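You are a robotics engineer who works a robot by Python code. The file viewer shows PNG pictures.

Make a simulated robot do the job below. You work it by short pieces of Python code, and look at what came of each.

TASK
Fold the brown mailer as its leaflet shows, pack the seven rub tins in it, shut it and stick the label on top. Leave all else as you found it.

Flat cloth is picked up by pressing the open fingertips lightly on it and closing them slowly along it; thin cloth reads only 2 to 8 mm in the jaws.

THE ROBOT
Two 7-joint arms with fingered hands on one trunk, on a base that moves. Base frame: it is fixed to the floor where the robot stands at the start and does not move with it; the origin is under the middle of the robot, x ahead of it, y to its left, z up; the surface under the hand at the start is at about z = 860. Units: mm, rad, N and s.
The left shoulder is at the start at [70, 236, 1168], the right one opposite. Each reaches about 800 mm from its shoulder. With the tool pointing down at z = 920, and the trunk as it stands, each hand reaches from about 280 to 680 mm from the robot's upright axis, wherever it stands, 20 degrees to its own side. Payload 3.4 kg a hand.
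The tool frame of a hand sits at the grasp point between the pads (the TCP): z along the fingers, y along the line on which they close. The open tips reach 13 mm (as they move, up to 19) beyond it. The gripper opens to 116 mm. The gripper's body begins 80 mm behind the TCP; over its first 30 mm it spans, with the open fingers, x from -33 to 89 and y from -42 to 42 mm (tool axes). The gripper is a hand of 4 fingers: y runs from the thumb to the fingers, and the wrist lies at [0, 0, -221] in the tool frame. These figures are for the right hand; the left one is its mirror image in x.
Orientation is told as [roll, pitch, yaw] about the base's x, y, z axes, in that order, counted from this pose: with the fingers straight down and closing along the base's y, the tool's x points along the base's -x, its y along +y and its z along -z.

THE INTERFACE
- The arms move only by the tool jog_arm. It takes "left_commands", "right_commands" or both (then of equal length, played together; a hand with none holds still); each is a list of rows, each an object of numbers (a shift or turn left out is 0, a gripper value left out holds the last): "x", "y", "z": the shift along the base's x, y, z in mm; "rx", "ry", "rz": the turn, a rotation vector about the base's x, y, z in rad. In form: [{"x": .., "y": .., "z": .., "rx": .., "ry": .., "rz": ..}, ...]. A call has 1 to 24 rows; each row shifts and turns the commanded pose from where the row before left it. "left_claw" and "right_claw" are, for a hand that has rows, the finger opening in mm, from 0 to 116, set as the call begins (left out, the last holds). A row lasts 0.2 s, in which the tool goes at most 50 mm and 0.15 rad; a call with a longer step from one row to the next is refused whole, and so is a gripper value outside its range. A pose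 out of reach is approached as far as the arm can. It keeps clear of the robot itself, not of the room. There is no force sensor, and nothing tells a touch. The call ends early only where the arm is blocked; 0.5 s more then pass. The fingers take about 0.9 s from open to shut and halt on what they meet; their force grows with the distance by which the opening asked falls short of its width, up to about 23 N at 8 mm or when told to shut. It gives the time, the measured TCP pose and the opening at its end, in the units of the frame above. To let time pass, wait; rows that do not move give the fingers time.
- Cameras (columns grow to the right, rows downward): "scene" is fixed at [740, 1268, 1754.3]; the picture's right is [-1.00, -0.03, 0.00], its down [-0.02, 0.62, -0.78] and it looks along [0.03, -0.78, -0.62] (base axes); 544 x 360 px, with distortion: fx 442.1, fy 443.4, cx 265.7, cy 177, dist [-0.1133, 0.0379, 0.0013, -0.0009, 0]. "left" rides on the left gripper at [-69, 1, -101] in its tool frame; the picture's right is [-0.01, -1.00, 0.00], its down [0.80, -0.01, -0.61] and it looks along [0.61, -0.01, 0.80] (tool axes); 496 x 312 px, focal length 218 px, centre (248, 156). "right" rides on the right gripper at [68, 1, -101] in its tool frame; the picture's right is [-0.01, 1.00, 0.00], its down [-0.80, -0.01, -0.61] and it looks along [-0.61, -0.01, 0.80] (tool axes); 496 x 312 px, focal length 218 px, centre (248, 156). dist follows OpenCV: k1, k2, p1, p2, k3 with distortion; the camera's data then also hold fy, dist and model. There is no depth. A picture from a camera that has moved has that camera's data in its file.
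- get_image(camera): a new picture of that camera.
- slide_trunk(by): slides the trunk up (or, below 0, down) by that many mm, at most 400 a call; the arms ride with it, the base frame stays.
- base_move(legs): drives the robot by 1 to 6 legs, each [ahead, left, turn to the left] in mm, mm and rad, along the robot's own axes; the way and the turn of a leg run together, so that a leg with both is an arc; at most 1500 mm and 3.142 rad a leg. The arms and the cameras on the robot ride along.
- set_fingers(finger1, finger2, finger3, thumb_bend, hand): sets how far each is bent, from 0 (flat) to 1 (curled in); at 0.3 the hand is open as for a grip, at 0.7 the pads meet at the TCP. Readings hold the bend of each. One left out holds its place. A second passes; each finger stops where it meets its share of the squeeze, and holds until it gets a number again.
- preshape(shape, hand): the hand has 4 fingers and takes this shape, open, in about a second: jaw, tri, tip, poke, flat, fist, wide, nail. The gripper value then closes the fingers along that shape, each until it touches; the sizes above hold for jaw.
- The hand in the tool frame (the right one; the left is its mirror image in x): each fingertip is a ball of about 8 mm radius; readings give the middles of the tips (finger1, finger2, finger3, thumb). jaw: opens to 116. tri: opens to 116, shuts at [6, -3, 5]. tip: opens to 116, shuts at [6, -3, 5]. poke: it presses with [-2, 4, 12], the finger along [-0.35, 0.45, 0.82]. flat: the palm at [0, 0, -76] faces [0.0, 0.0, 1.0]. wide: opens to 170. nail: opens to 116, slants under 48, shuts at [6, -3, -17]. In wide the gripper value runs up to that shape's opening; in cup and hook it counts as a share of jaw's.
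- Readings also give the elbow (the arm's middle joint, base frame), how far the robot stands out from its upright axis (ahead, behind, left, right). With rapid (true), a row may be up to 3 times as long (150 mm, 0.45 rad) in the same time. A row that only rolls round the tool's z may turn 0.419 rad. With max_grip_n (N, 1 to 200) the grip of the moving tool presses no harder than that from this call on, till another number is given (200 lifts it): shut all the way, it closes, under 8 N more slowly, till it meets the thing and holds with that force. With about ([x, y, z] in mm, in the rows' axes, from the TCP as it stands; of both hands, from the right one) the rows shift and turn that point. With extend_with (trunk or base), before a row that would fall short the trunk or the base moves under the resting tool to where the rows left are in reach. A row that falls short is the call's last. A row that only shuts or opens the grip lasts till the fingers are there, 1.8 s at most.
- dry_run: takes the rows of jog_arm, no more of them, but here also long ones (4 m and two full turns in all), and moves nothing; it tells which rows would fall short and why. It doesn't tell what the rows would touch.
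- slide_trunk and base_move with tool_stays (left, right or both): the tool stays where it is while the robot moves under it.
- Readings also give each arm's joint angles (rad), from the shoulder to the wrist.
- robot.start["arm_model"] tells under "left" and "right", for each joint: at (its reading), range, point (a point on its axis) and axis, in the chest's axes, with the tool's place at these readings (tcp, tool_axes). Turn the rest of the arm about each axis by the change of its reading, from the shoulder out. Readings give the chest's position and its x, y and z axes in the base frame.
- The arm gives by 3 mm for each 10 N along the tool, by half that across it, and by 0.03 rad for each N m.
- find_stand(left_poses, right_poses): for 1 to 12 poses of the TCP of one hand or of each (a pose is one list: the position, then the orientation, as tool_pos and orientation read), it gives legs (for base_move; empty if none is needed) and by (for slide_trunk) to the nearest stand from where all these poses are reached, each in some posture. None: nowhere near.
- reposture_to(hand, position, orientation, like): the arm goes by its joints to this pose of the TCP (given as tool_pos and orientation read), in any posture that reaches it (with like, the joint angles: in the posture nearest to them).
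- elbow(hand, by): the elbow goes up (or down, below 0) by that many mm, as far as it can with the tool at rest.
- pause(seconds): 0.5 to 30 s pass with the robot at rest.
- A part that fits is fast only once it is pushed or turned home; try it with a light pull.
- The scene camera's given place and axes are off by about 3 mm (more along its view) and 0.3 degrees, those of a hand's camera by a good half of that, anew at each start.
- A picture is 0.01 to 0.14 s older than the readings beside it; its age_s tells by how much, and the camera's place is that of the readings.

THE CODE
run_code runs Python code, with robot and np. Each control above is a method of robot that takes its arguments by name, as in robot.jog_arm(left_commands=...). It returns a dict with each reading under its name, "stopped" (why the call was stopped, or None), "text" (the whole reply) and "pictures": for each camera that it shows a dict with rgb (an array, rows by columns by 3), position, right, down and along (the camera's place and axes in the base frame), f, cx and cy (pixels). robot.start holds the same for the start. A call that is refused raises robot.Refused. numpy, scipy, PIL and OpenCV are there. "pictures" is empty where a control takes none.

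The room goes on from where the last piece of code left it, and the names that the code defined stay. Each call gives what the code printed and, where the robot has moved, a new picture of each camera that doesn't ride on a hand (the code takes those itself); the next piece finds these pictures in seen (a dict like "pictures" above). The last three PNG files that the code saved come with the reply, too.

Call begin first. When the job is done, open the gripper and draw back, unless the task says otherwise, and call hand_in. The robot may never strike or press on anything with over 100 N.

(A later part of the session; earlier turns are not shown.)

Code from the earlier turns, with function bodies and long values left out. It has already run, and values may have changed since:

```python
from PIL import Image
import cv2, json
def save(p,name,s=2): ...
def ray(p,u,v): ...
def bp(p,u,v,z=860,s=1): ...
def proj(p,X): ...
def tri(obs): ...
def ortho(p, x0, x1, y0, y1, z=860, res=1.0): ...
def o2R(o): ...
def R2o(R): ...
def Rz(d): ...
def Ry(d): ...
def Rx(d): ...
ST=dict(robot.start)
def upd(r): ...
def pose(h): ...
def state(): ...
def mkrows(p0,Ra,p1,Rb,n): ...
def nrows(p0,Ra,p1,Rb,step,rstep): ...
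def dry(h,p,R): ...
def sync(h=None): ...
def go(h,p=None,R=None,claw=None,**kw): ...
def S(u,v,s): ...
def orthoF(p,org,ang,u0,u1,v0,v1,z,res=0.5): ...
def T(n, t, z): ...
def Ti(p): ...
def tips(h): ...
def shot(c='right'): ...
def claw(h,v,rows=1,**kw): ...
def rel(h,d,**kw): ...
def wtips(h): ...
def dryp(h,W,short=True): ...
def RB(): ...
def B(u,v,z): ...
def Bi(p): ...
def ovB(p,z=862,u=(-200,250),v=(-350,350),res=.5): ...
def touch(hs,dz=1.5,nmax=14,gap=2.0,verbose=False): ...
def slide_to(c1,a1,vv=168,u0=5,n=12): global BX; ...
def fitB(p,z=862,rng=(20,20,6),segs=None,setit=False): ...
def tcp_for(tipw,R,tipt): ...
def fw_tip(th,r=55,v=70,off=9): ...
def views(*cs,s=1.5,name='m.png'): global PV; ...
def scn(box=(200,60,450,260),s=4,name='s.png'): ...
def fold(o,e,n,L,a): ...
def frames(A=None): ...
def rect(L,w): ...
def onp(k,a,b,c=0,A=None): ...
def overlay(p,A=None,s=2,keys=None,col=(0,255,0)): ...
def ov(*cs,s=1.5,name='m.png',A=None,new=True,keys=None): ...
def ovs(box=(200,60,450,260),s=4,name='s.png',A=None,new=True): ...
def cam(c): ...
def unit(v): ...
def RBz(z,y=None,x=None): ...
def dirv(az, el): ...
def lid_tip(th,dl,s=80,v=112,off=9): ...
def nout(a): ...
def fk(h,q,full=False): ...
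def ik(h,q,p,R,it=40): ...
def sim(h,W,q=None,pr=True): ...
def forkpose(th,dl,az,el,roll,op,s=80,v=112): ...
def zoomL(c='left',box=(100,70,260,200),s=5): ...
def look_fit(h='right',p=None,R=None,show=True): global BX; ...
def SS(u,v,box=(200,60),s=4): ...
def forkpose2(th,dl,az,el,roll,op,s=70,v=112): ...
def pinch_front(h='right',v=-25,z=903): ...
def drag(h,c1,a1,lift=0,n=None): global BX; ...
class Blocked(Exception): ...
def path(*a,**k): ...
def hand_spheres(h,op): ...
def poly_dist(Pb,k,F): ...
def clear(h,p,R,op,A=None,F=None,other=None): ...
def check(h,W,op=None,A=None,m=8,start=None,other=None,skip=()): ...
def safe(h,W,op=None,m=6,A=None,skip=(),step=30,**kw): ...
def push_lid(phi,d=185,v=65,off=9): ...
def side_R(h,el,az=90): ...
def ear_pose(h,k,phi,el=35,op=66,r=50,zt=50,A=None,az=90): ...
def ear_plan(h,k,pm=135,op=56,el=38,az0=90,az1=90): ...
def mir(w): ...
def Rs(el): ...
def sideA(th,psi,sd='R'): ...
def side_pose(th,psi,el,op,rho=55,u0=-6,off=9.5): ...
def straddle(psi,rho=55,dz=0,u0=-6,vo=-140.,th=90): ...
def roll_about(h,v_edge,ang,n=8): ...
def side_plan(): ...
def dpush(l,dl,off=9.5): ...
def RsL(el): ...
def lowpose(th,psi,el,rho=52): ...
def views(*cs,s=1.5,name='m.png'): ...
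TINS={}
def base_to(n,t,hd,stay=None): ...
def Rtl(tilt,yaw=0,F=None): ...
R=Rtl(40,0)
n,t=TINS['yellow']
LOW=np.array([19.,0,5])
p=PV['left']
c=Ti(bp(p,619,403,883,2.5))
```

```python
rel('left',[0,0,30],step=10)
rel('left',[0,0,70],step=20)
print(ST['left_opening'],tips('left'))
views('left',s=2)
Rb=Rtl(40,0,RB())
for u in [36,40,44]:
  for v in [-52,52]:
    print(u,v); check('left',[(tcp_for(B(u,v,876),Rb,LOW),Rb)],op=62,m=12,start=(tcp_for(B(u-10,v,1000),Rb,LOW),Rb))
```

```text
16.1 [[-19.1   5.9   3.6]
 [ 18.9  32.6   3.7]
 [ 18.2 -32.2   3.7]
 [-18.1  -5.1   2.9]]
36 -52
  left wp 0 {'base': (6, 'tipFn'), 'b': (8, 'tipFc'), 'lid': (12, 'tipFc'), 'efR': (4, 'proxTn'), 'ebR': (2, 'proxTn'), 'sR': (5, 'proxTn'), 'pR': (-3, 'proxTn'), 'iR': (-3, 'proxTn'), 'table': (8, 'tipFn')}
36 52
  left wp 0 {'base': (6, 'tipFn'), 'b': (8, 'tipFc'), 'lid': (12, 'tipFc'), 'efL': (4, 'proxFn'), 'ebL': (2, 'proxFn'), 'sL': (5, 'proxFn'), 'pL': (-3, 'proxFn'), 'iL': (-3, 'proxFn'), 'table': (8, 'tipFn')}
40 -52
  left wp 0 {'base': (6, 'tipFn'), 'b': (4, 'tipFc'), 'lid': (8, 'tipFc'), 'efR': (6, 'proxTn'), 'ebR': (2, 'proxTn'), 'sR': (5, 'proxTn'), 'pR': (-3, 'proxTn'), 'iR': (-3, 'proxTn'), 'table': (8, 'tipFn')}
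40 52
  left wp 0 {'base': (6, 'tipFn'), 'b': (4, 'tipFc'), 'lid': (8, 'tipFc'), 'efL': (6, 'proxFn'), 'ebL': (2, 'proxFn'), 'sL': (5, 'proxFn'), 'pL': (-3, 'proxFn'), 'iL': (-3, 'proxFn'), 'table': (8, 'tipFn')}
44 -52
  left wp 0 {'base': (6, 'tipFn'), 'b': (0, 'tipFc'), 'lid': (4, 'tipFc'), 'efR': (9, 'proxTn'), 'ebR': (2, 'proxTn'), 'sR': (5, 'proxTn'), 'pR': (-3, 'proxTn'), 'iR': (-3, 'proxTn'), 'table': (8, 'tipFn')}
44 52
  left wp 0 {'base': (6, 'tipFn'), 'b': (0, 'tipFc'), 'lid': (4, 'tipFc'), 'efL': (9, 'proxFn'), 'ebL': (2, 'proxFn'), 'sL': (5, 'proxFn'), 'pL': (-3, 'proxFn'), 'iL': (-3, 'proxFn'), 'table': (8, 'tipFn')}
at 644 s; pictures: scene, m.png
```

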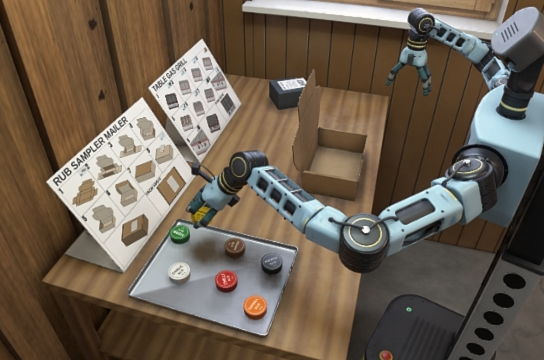

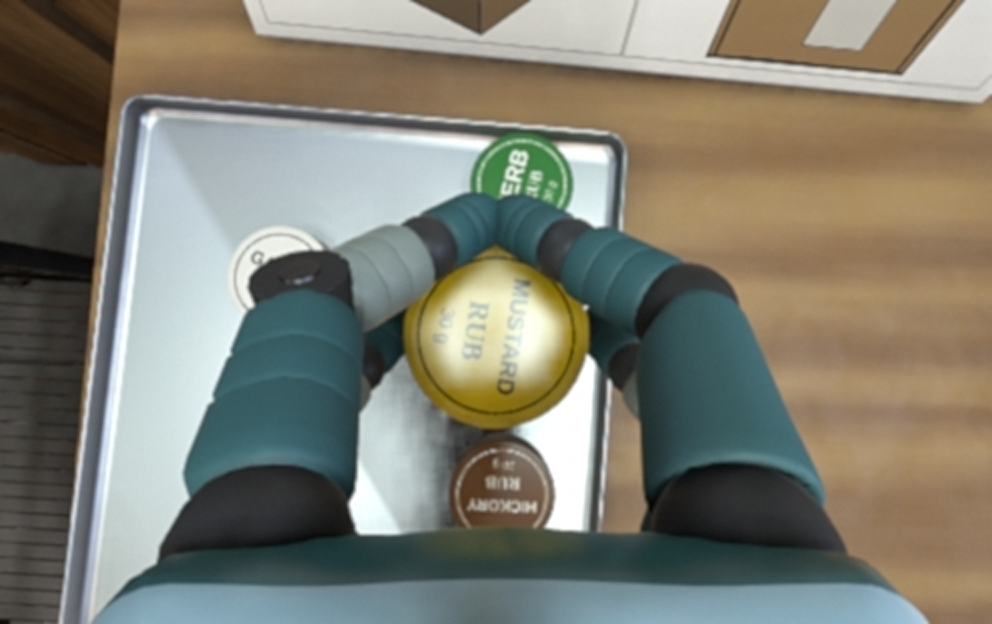

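```python
Rb=Rtl(40,0,RB())
W=[(tcp_for(T(600,400,1010),R,LOW),R),(tcp_for(B(-10,260,1010),Rb,LOW),Rb),(tcp_for(B(-10,0,1000),Rb,LOW),Rb)]
print(check('left',W,op=62,m=15),dryp('left',W))
path(L=W,step=35,fine=True)
ov('left',s=2.5); state()
```

```text
True left hand would fall short: row 2 (row 2: joint 4 at its end (1 is at the shoulder); short by 31.0 mm and 0.017 rad; another posture of the arm reaches the last pose; with extend_with the robot looks for a place from which the rows are in reach)
!! ['left hand out of reach, approached as far as the arm can: row 11 (row 11: joint 4 at its end (1 is at the shoulder); short by 29.0 mm and 0.0 rad)']
Traceback (most recent call last):
  File "code117", line 4, in <module>
    path(L=W,step=35,fine=True)
    ~~~~^^^^^^^^^^^^^^^^^^^^^^^
  File "code61", line 6, in path
    if r is not None and r.get('bad'): raise Blocked('move ended early')
                                       ^^^^^^^^^^^^^^^^^^^^^^^^^^^^^^^^^
Blocked: move ended early
at 649 s; pictures: scene
```

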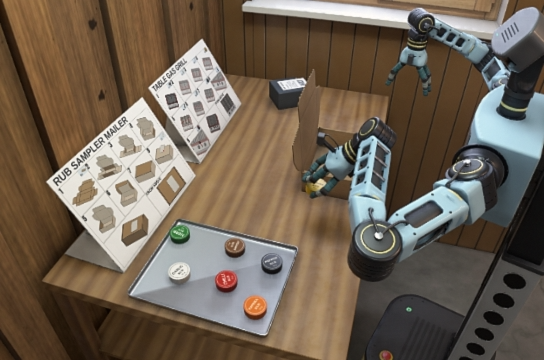

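```python
state(); sync()
print(Bi(pose('left')[0]), tips('left'))
for u in [0,10,20]:
    W=[(tcp_for(B(u,200,1000),Rb,LOW),Rb),(tcp_for(B(0,0,995),Rb,LOW),Rb)]
    print(u,check('left',W,op=62,m=15),dryp('left',W))
```

```text
left [ 645.4  378.3 1028.8] [ -0.1 -40.4 -14.6] open 16.0 q [1.14, 1.22, -1.02, 2.52, -2.25, 1.72, -0.13] elb [549.1, 709.9, 1135.5]
right [ 294.8  -91.6 1075.4] [ 0.2 -0.1 58.7] open 115.8 q [1.33, 1.3, -0.88, 2.02, -1.42, 2.01, 0.73] elb [19.0, -112.4, 1163.1]
t 649.2 base [137.8, 397.2, -0.558] chest [141.0, 396.6, 1169.6]
[  26.4  279.1 1028.8] [[-19.1   5.9   3.6]
 [ 18.9  32.6   3.7]
 [ 18.2 -32.2   3.7]
 [-18.1  -5.1   2.9]]
0 True every row is in reach
10 True every row is in reach
20 True every row is in reach
at 652 s; pictures: scene
```

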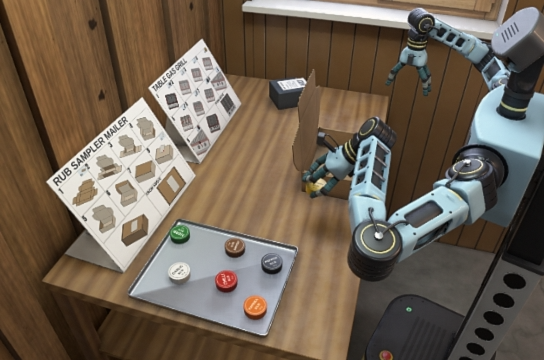

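```python
def carry(h,W,op=None,m=12,step=35,skip=(),**kw):
    if not check(h,W,op=op,m=m,skip=skip): raise Blocked('clearance')
    t=dryp(h,W)
    if not t.startswith('every'): raise Blocked(t)
    return path(L=W,step=step,**kw) if h=='left' else path(Rr=W,step=step,**kw)
W=[(tcp_for(B(15,200,1000),Rb,LOW),Rb),(tcp_for(B(0,0,995),Rb,LOW),Rb)]
carry('left',W,op=62,fine=True)
ov('left',s=2.5); state()
```

```text
left [ 558.7  112.6 1011.4] [  0.1 -39.9 -15.1] open 16.0 q [1.58, 0.14, -1.55, 1.73, -2.24, 1.79, 0.23] elb [562.0, 422.2, 1176.1]
right [ 295.5  -89.9 1075. ] [ 0.2 -0.1 58.7] open 115.8 q [1.29, 1.3, -0.84, 2.03, -1.43, 2.01, 0.73] elb [17.0, -109.7, 1164.6]
t 657.6 base [137.8, 397.2, -0.558] chest [142.9, 393.6, 1173.5]
at 658 s; pictures: scene, m.png
```

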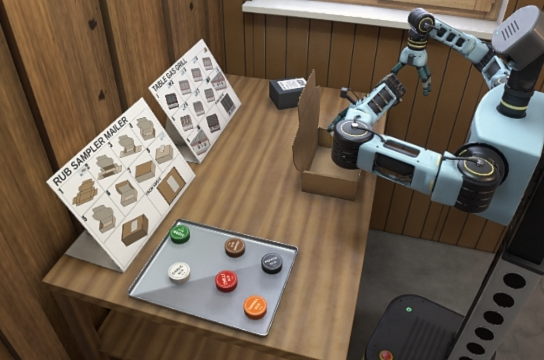

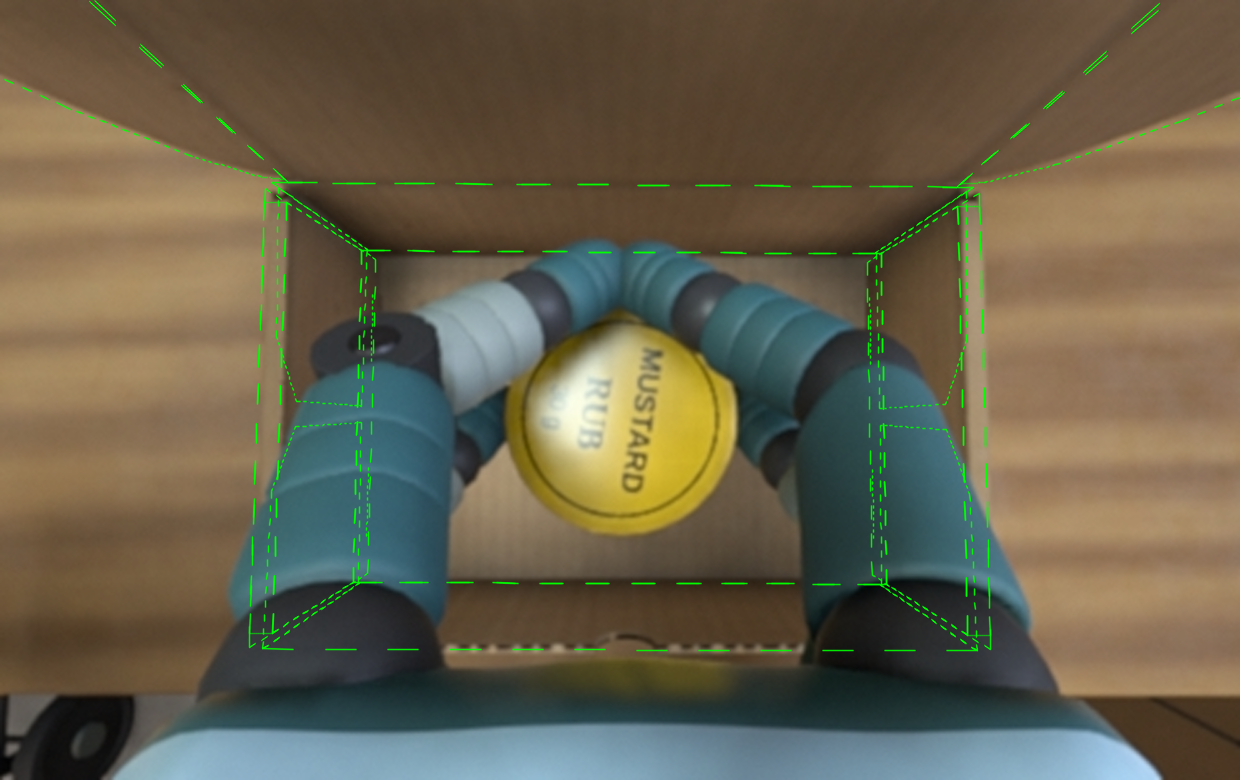

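```python
def place_t(u,v,z=874.5,op=62):
    W=[(tcp_for(B(u-12,v,960),Rb,LOW),Rb),(tcp_for(B(u,v,890),Rb,LOW),Rb)]
    carry('left',W,op=op,m=3,step=20,fine=True)
    go('left',tcp_for(B(u,v,z),Rb,LOW),Rb,step=6,fine=True)
    print([Bi(w).round(1) for w in wtips('left')])
place_t(37,-41,876)
ov('left',s=2)
```

```text
[array([ 65. , -35.8, 902.8]), array([ 35.9,  -9.1, 878.3]), array([ 36.4, -73.9, 878.8]), array([ 63.8, -46.8, 902.7])]
at 665 s; pictures: scene, m.png
```

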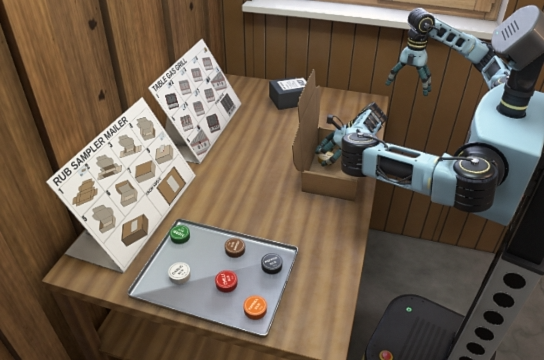

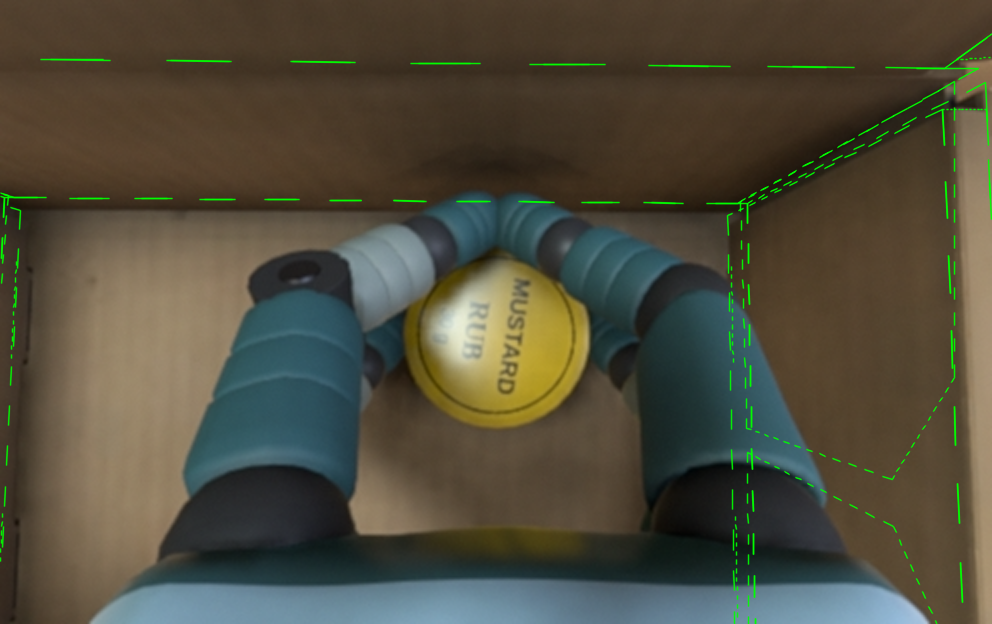

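```python
go('left',tcp_for(B(37,-41,873.5),Rb,LOW),Rb,step=6,fine=True)
print([Bi(w).round(1) for w in wtips('left')])
claw('left',62,rows=2); print(tips('left'))
path(L=[(tcp_for(B(30,-41,905),Rb,LOW),Rb),(tcp_for(B(10,-20,990),Rb,LOW),Rb)],step=20)
ov('left',s=2)
```

```text
[array([ 63.9, -35.5, 899.1]), array([ 34.8,  -8.9, 874.6]), array([ 35.4, -73.7, 875.1]), array([ 62.7, -46.5, 899. ])]
[[-18.9  38.9   3.6]
 [ 19.4  38.8   4. ]
 [ 18.7 -38.9   3.6]
 [-18.7 -38.4   4.9]]
at 672 s; pictures: scene, m.png
```

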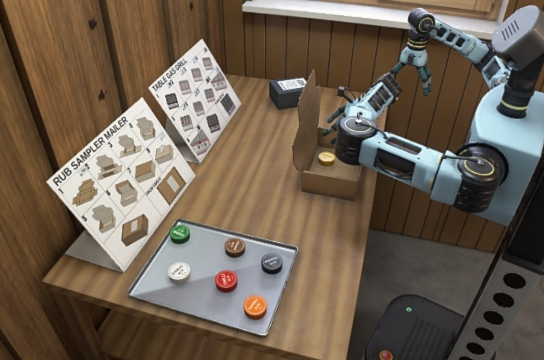

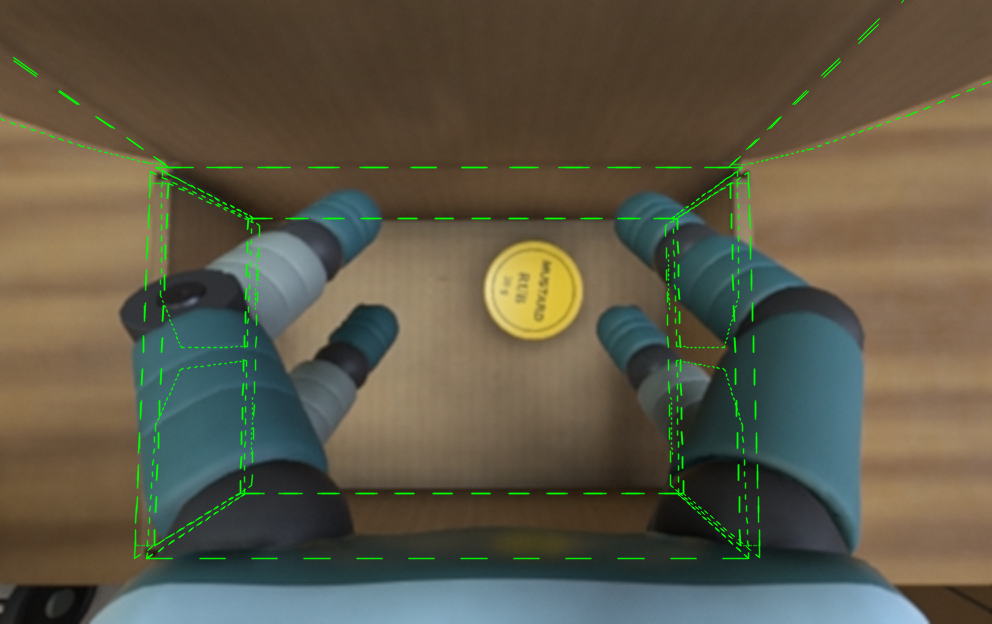

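```python
TINS.update(green=np.array([822.2,409.8]),white=np.array([771,535]))
def to_tray(nm,z=905,R_=None):
    R_=R if R_ is None else R_
    n,t=TINS[nm]
    W=[(tcp_for(B(15,200,1000),Rb,LOW),Rb),(tcp_for(T(600,380,1000),R_,LOW),R_),(tcp_for(T(n,t,960),R_,LOW),R_),(tcp_for(T(n,t,z),R_,LOW),R_)]
    carry('left',W,op=66,step=40,fine=True)
def mark(nm,s=2):
    views('left',s=s); p=PV['left']; im=np.array(Image.open('m.png'))
    for k,(n,t) in TINS.items():
        pts=[proj(p,T(n+27*np.cos(a),t+27*np.sin(a),883)) for a in np.linspace(0,2*np.pi,40)]
        for q in pts:
            if np.all(np.abs(q)<3000): cv2.circle(im,(int((q[0]+.5)*s),int((q[1]+.5)*s)),1,(255,0,255),-1)
    Image.fromarray(im).save('m.png')
to_tray('green'); mark('green')
print([Ti(w).round(1) for w in wtips('left')])
```

```text
Traceback (most recent call last):
  File "code122", line 14, in <module>
    to_tray('green'); mark('green')
                      ~~~~^^^^^^^^^
  File "code122", line 12, in mark
    if np.all(np.abs(q)<3000): cv2.circle(im,(int((q[0]+.5)*s),int((q[1]+.5)*s)),1,(255,0,255),-1)
                                              ~~~^^^^^^^^^^^^^
TypeError: only length-1 arrays can be converted to Python scalars
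at 678 s; pictures: scene, m.png
```

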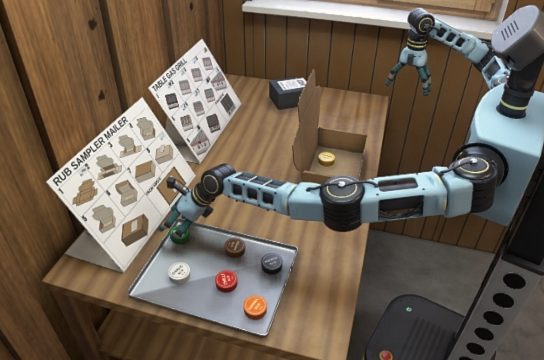

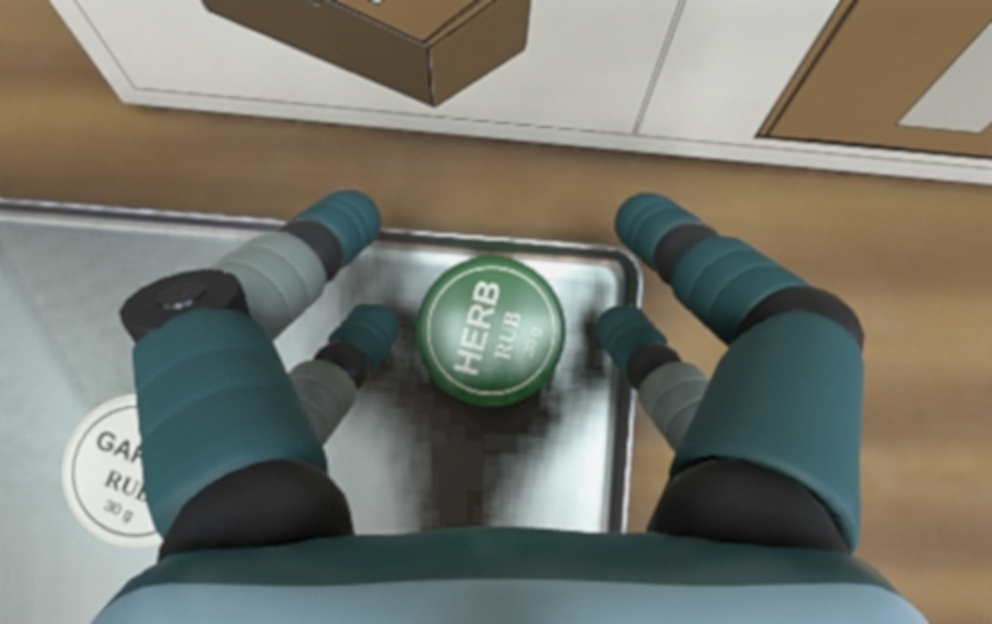

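```python
def mark(s=2,ref=None,z=883,name='m.png'):
    views('left',s=s,name=name); p=PV['left']; im=np.array(Image.open(name))
    for c in (ref if ref is not None else [T(n,t,z) for n,t in TINS.values()]):
        for a in np.linspace(0,2*np.pi,40):
            q=np.ravel(proj(p,c+np.array([27*np.cos(a),27*np.sin(a),0])))
            if np.all(np.abs(q)<3000): cv2.circle(im,(int((q[0]+.5)*s),int((q[1]+.5)*s)),1,(255,0,255),-1)
    Image.fromarray(im).save(name)
def pinch(c,R_=None,z=874):
    R_=R if R_ is None else R_
    go('left',tcp_for(T(c[0],c[1],891),R_,LOW),R_,fine=True)
    go('left',tcp_for(T(c[0],c[1],z),R_,LOW),R_,step=9,fine=True)
    print([Ti(w).round(1) for w in wtips('left')])
    claw('left',0,rows=1,max_grip_n=10)
    print(ST['left_opening'],tips('left')[:,1])
    rel('left',[0,0,30],step=10)
    print(ST['left_opening'],tips('left')[:,1])
c=Ti(bp(PV['left'],492,330,883,2)); print(c)
pinch(c)
views('left',s=2)
```

```text
[823.1 410.  883. ]
[array([851.4, 448.7, 898.3]), array([822.1, 448.1, 873.6]), array([821.8, 370.4, 874.4]), array([851.4, 370.7, 897.3])]
13.3 [  6.7  32.1 -33.4  -4.5]
13.3 [  6.7  32.1 -33.4  -4.5]
at 689 s; pictures: scene, m.png
```

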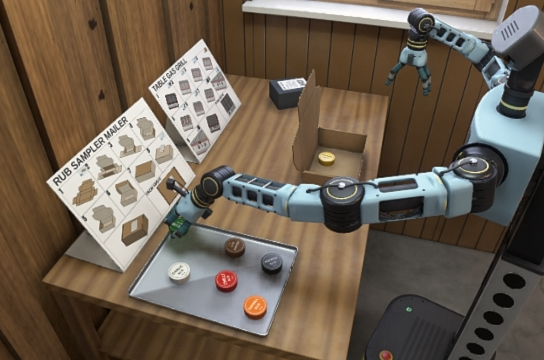

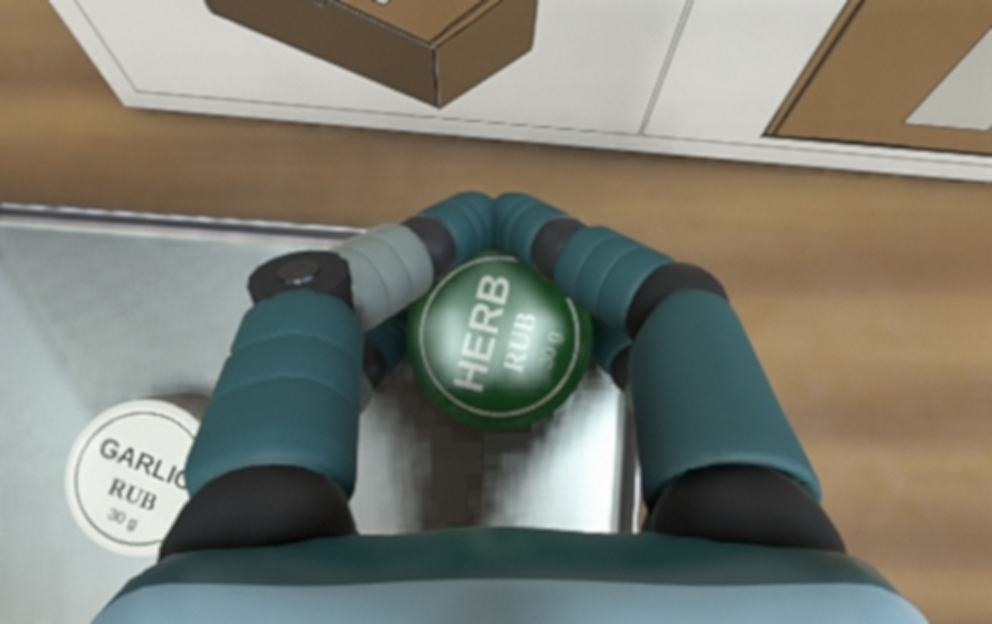

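```python
def to_box(v=0):
    p0=pose('left')[0]
    W=[(np.r_[p0[:2],975],None),(tcp_for(T(600,380,1000),R,LOW),R),(tcp_for(B(15,200,1000),Rb,LOW),Rb),(tcp_for(B(5,v,990),Rb,LOW),Rb)]
    carry('left',W,op=62,step=35)
    print(ST['left_opening'],tips('left')[:,1])
def release_t(u,v,op=60):
    claw('left',op,rows=2)
    path(L=[(tcp_for(B(u-7,v,905),Rb,LOW),Rb),(tcp_for(B(8,v/2,985),Rb,LOW),Rb)],step=20)
to_box(43)
place_t(37,43,874)
views('left',s=1.5,name='a.png')
release_t(37,43)
ov('left',s=2)
```

```text
left err [ 2.5 -1.1  2.3] 0.011
13.2 [  6.7  32.1 -33.4  -4.5]
[array([ 65.1,  50.5, 899.9]), array([ 36. ,  75.8, 874.7]), array([ 35.9,  10.3, 875.3]), array([ 65. ,  39.3, 899.4])]
at 705 s; pictures: scene, a.png, m.png
```

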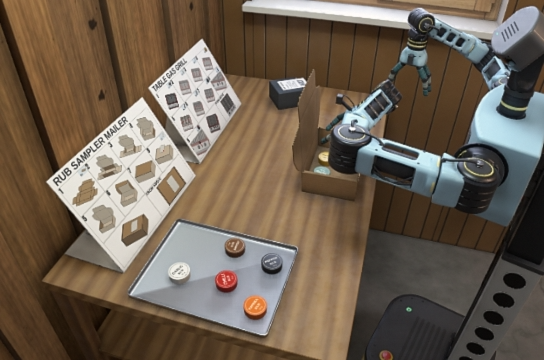

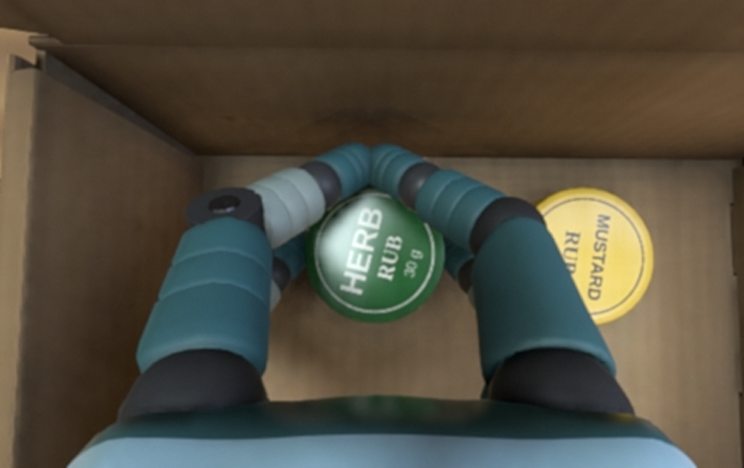

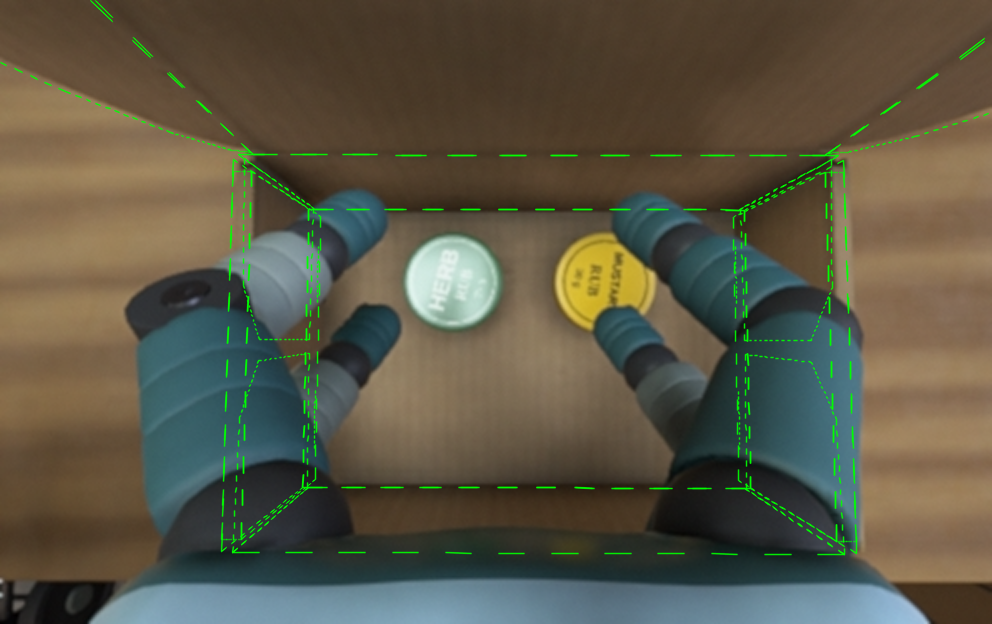

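```python
claw('left',3,rows=3); print(tips('left'))
carry('left',[(tcp_for(B(12,1,900),Rb,LOW),Rb),(tcp_for(B(12,1,874),Rb,LOW),Rb)],op=3,m=3,step=20,fine=True)
go('left',tcp_for(B(34,1,874),Rb,LOW),Rb,step=6,fine=True)
views('left',s=1.5,name='a.png')
for o in [12,22,32,42]: claw('left',o,rows=1)
print([Bi(w).round(1) for w in wtips('left')])
ov('left',s=2)
```

```text
[[-18.9   8.9   4. ]
 [ 18.3  10.2   5.5]
 [ 18.6  -9.7   4.9]
 [-17.7  -8.7   4.9]]
  left wp 1 {'f': (-8, 'blk')}
Traceback (most recent call last):
  File "code125", line 2, in <module>
    carry('left',[(tcp_for(B(12,1,900),Rb,LOW),Rb),(tcp_for(B(12,1,874),Rb,LOW),Rb)],op=3,m=3,step=20,fine=True)
    ~~~~~^^^^^^^^^^^^^^^^^^^^^^^^^^^^^^^^^^^^^^^^^^^^^^^^^^^^^^^^^^^^^^^^^^^^^^^^^^^^^^^^^^^^^^^^^^^^^^^^^^^^^^^
  File "code119", line 2, in carry
    if not check(h,W,op=op,m=m,skip=skip): raise Blocked('clearance')
                                           ^^^^^^^^^^^^^^^^^^^^^^^^^^
Blocked: clearance
at 708 s; pictures: scene
```

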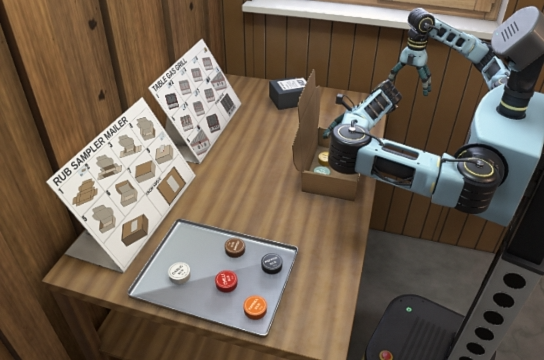

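```python
for tl in [40,35,32,30]:
    Rq=Rtl(tl,0,RB())
    for u in [10,16,22,28,36]:
        o=clear('left',tcp_for(B(u,1,874),Rq,LOW),Rq,3,F=frames(None),other=None)
        print(tl,u,{k:(int(v[0]),v[1]) for k,v in o.items() if k in('f','b','lid') and v[0]<15})
```

```text
40 10 {'f': (-8, 'blk')}
40 16 {'f': (-5, 'blk')}
40 22 {'f': (0, 'blk')}
40 28 {'f': (5, 'blk')}
40 36 {'f': (11, 'blk'), 'b': (8, 'tipFc')}
35 10 {'f': (1, 'blk')}
35 16 {'f': (4, 'blk')}
35 22 {'f': (9, 'blk')}
35 28 {'f': (14, 'blk'), 'b': (13, 'tipTc')}
35 36 {'b': (5, 'tipTc')}
32 10 {'f': (7, 'blk')}
32 16 {'f': (10, 'blk')}
32 22 {}
32 28 {'b': (12, 'tipFc')}
32 36 {'b': (4, 'tipFc')}
30 10 {'f': (10, 'blk')}
30 16 {'f': (14, 'blk')}
30 22 {}
30 28 {'b': (12, 'tipTc')}
30 36 {'b': (4, 'tipTc'), 'lid': (13, 'cam')}
at 708 s; pictures: none, as the robot has not moved
```

```python
Rq=Rtl(34,0,RB())
carry('left',[(tcp_for(B(16,1,900),Rq,LOW),Rq),(tcp_for(B(16,1,874),Rq,LOW),Rq)],op=3,m=3,step=20,fine=True)
go('left',tcp_for(B(34,1,874),Rq,LOW),Rq,step=6,fine=True)
views('left',s=1.5,name='a.png')
for o in [12,22,32,42]: claw('left',o,rows=1)
print([Bi(w).round(1) for w in wtips('left')])
ov('left',s=2)
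```

```text
[array([ 65.2,  30.2, 894.1]), array([ 33.8,  30.4, 872.8]), array([ 33.7, -26.5, 874.5]), array([ 64.4, -28.2, 894.5])]
at 716 s; pictures: scene, a.png, m.png
```

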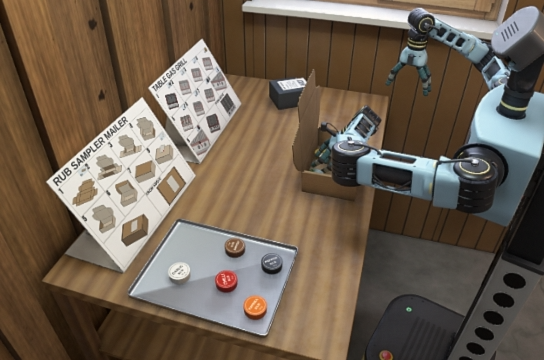

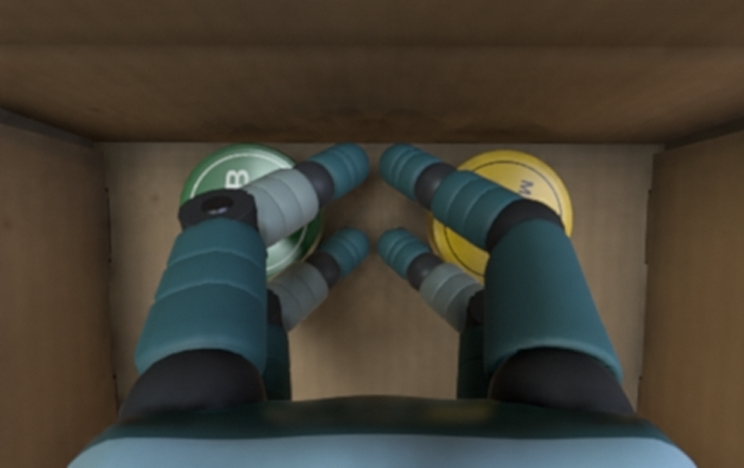

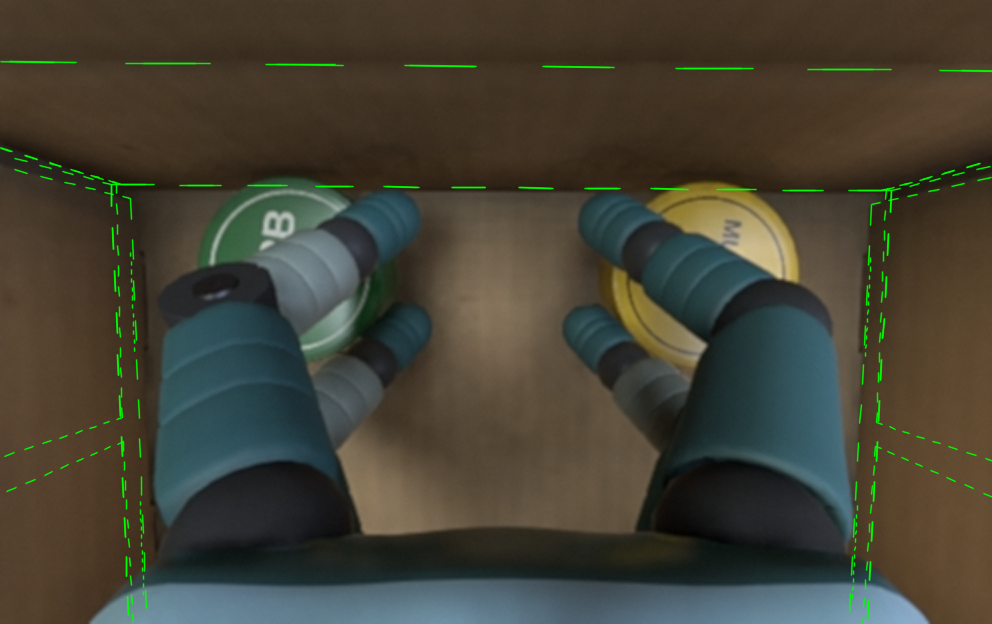

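```python
for o in [52,62,72,82,90]: claw('left',o,rows=1)
print([Bi(w).round(1) for w in wtips('left')])
views('left',s=1.5,name='a.png')
claw('left',75,rows=2)
path(L=[(tcp_for(B(27,0,905),Rq,LOW),Rq),(tcp_for(B(8,0,985),Rb,LOW),Rb)],step=20,fine=True)
claw('left',30,rows=3)
ov('left',s=2)
```

```text
[array([ 65.4,  53.3, 894.8]), array([ 34.4,  54.8, 874. ]), array([ 34.6, -49.8, 873. ]), array([ 64.4, -50.8, 894.6])]
at 726 s; pictures: scene, a.png, m.png
```

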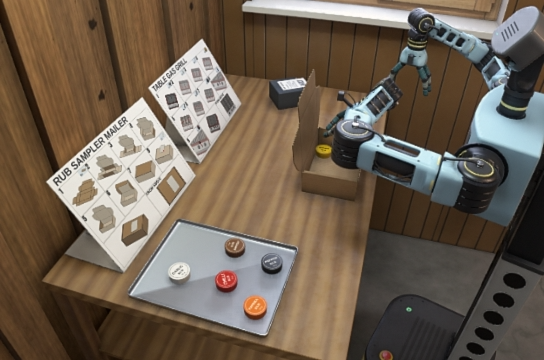

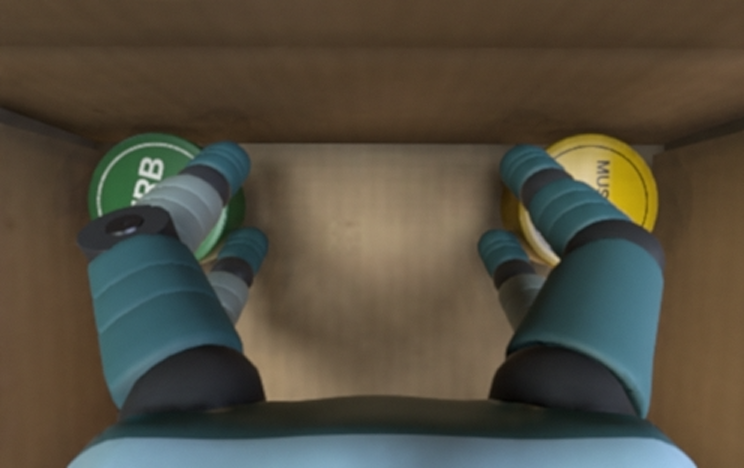

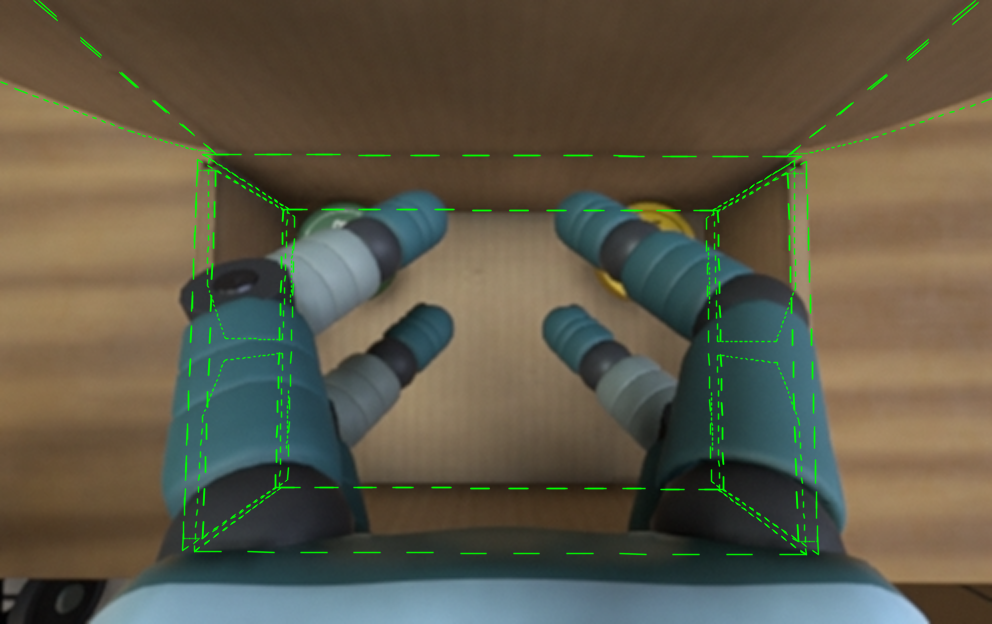

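```python
claw('left',116,rows=4)
views('left',s=2,name='a.png'); PA=PV['left']
claw('left',66,rows=2)
to_tray('white'); mark()
```

```text
at 735 s; pictures: scene, a.png, m.png
```

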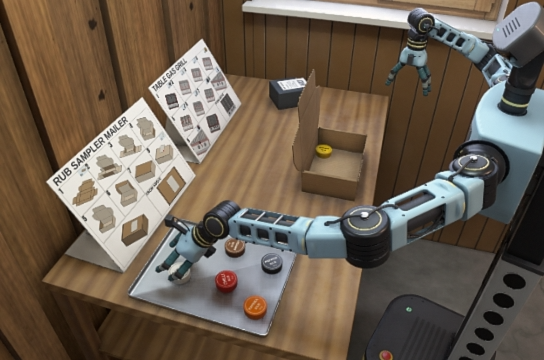

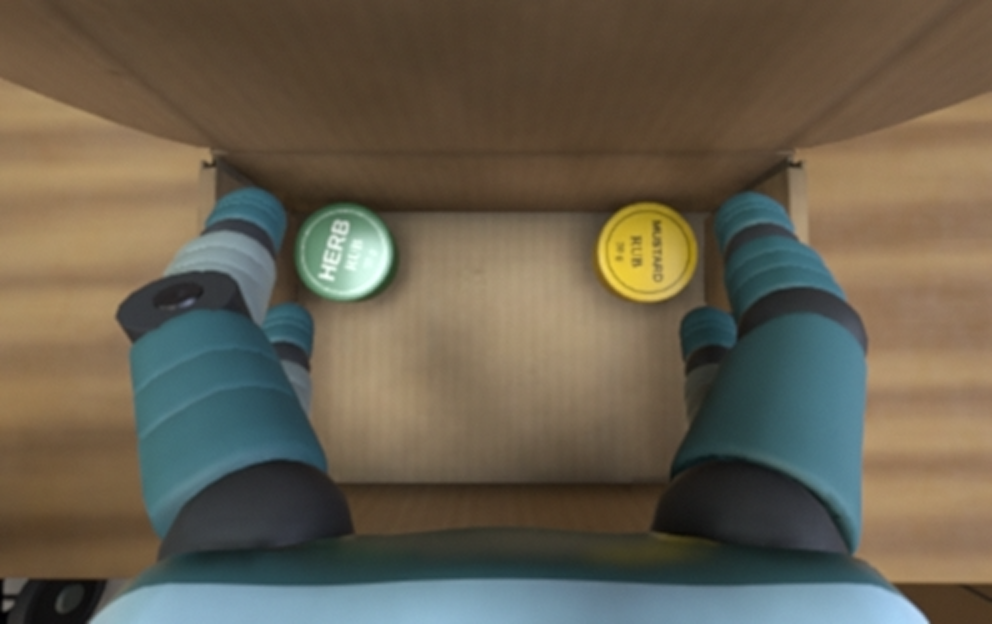

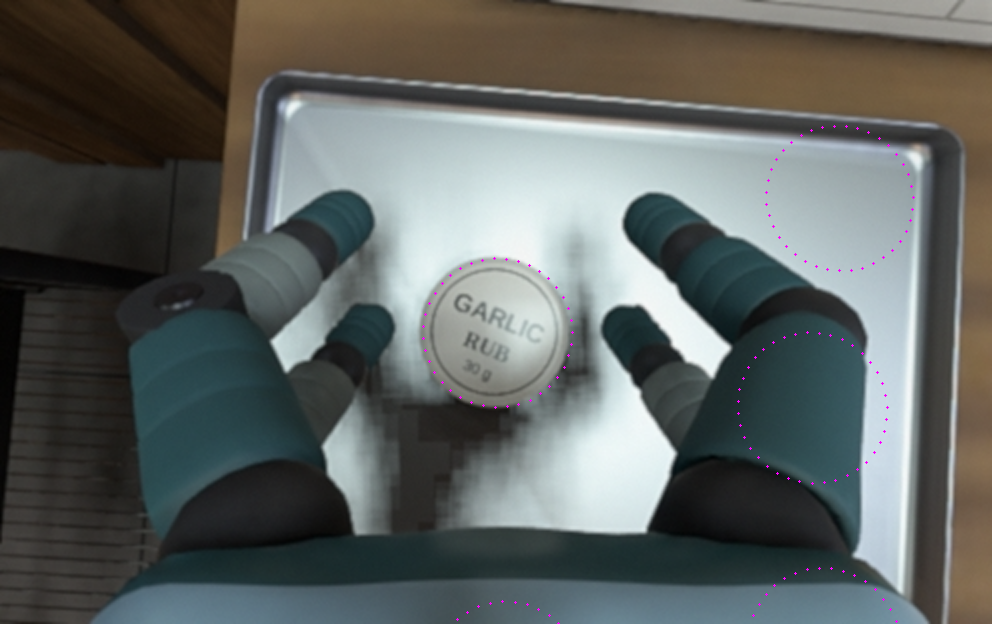

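```python
print('green',Bi(bp(PA,345,251,884,2)).round(1),'yellow',Bi(bp(PA,647,251,884,2)).round(1))
print('floor corners',[Bi(bp(PA,u,v,862,2)).round(1) for u,v in [(500,211),(500,484),(704,230),(296,230)]])
c=Ti(bp(PV['left'],494,332,883,2)); print(c)
pinch(c)
views('left',s=1.5)
```

```text
green [ 52.1  84.4 884. ] yellow [ 52.8 -80.1 884. ]
floor corners [array([ 80.8,  -0.1, 862. ]), array([-79.6,  -0.7, 862. ]), array([  69.8, -121.8,  862. ]), array([ 68.8, 121.7, 862. ])]
[771.  536.3 883. ]
[array([798.8, 576.8, 897.6]), array([769.4, 576.9, 873.3]), array([769.6, 494.5, 873.2]), array([797.9, 494.7, 896.9])]
11.9 [  8.3  33.4 -32.5  -3. ]
11.9 [  8.3  33.4 -32.5  -3. ]
at 746 s; pictures: scene, m.png
```

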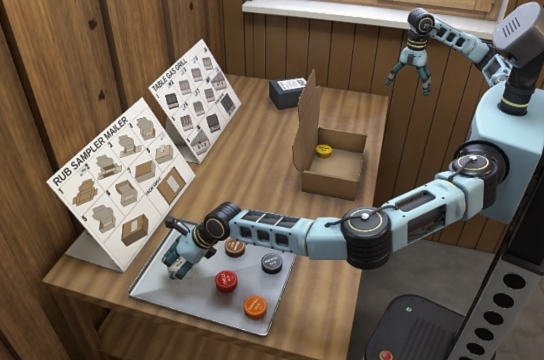

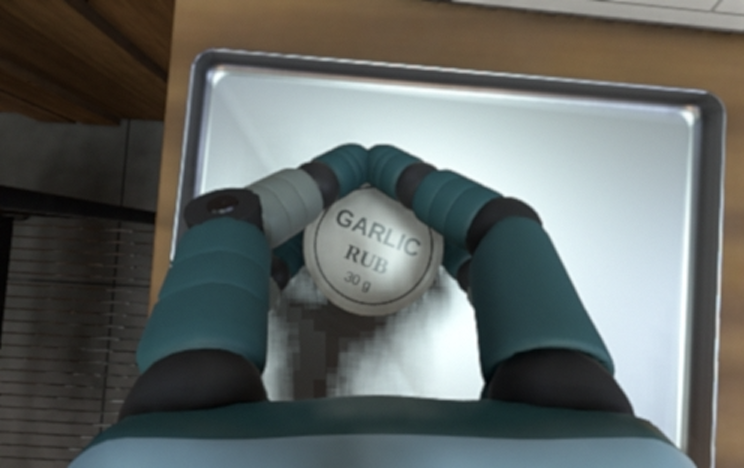

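```python
to_box(13)
place_t(36,13,874)
views('left',s=1.5,name='a.png')
claw('left',59,rows=2)
Rq=Rtl(30,0,RB())
path(L=[(tcp_for(B(30,13,905),Rb,LOW),Rb),(tcp_for(B(12,8,905),Rq,LOW),Rq)],step=15,fine=True)
claw('left',34,rows=2)
ov('left',s=2); print([Bi(w).round(1) for w in wtips('left')])
```

```text
11.8 [  8.3  33.4 -32.5  -3. ]
[array([ 64.5,  22.2, 898.4]), array([ 36.3,  47.5, 873.8]), array([ 35.8, -18.4, 873.7]), array([ 63.3,  10.9, 898.6])]
[array([ 42.4,  32.3, 924.9]), array([  8.7,  32.3, 905.6]), array([  9.1, -16.7, 906.1]), array([ 40.9, -16.6, 925. ])]
at 765 s; pictures: scene, a.png, m.png
```

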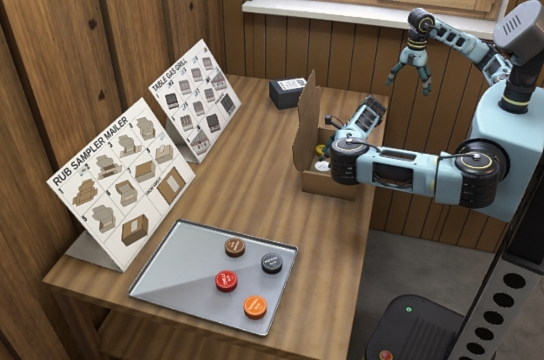

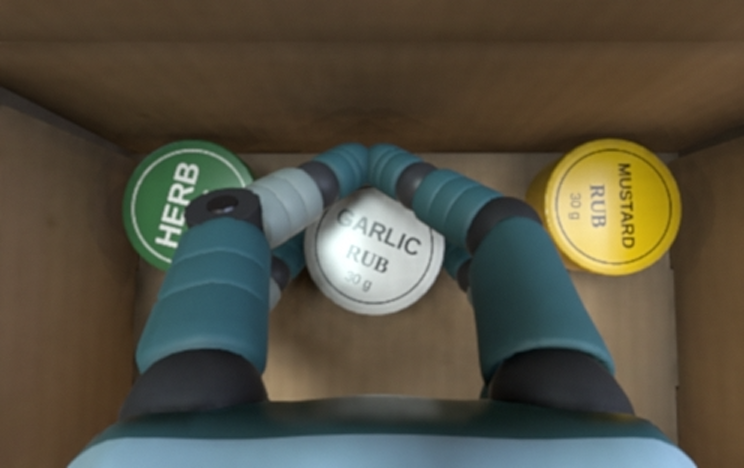

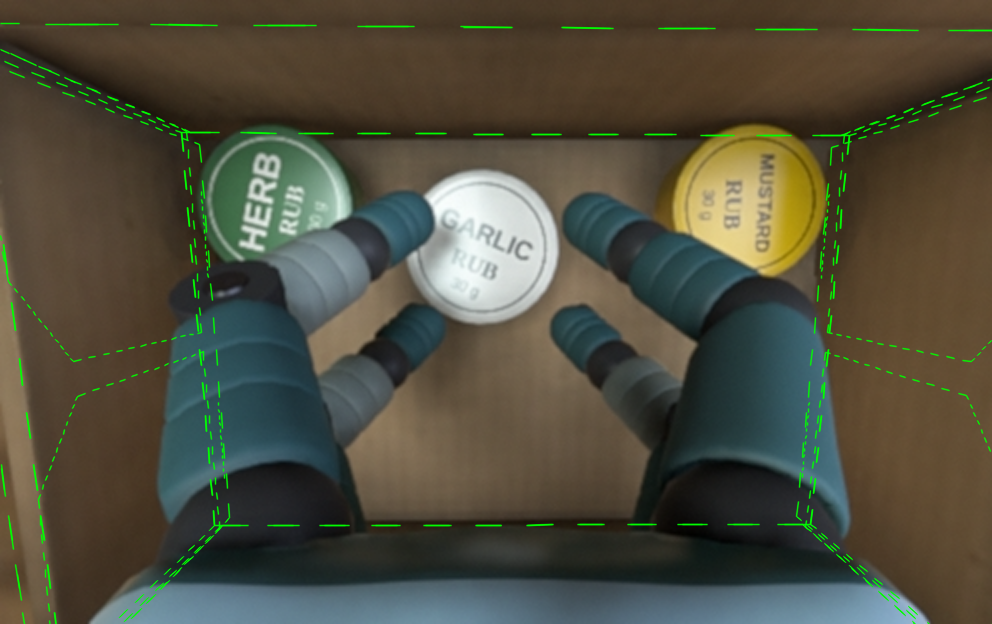

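```python
print(Bi(bp(PV['left'],484,246,884,2)).round(1))
carry('left',[(tcp_for(B(7,9,900),Rq,LOW),Rq),(tcp_for(B(7,9,875.5),Rq,LOW),Rq)],op=34,m=3,step=12,fine=True)
go('left',tcp_for(B(26,29,875.5),Rq,LOW),Rq,step=5,fine=True)
print([Bi(w).round(1) for w in wtips('left')])
path(L=[(tcp_for(B(18,25,905),Rq,LOW),Rq),(tcp_for(B(8,0,985),Rb,LOW),Rb)],step=20,lc=None,fine=True)
claw('left',116,rows=4)
ov('left',s=2); PA=PV['left']
```

```text
[ 38.   12.5 884. ]
[array([ 58.7,  53. , 894.6]), array([ 24.9,  52.6, 875.3]), array([ 25.8,   3.4, 875. ]), array([ 57.6,   4.1, 894.9])]
at 774 s; pictures: scene, m.png
```

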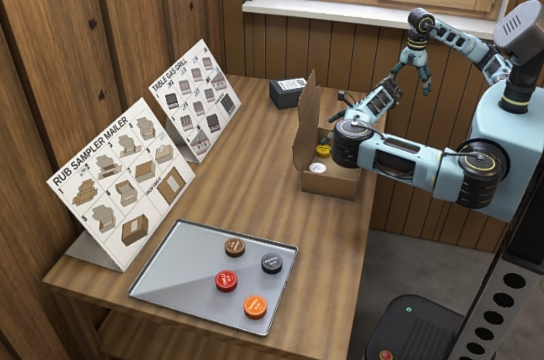

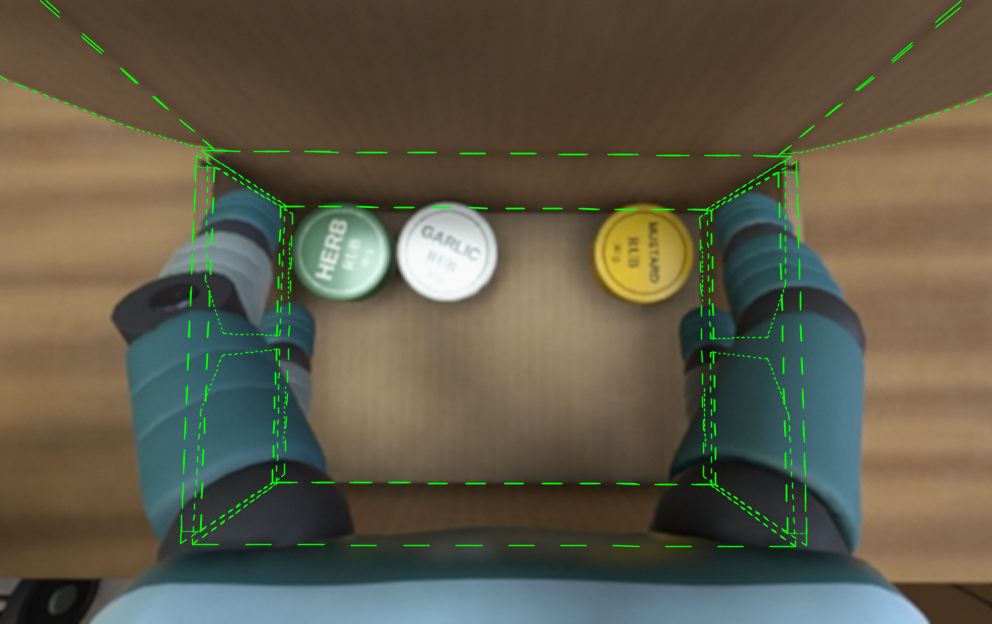

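```python
for k in ['yellow','green','white']: TINS.pop(k)
claw('left',66,rows=2)
R32=Rtl(32,0)
to_tray('brown',R_=R32); mark()
```

```text
at 781 s; pictures: scene, m.png
```

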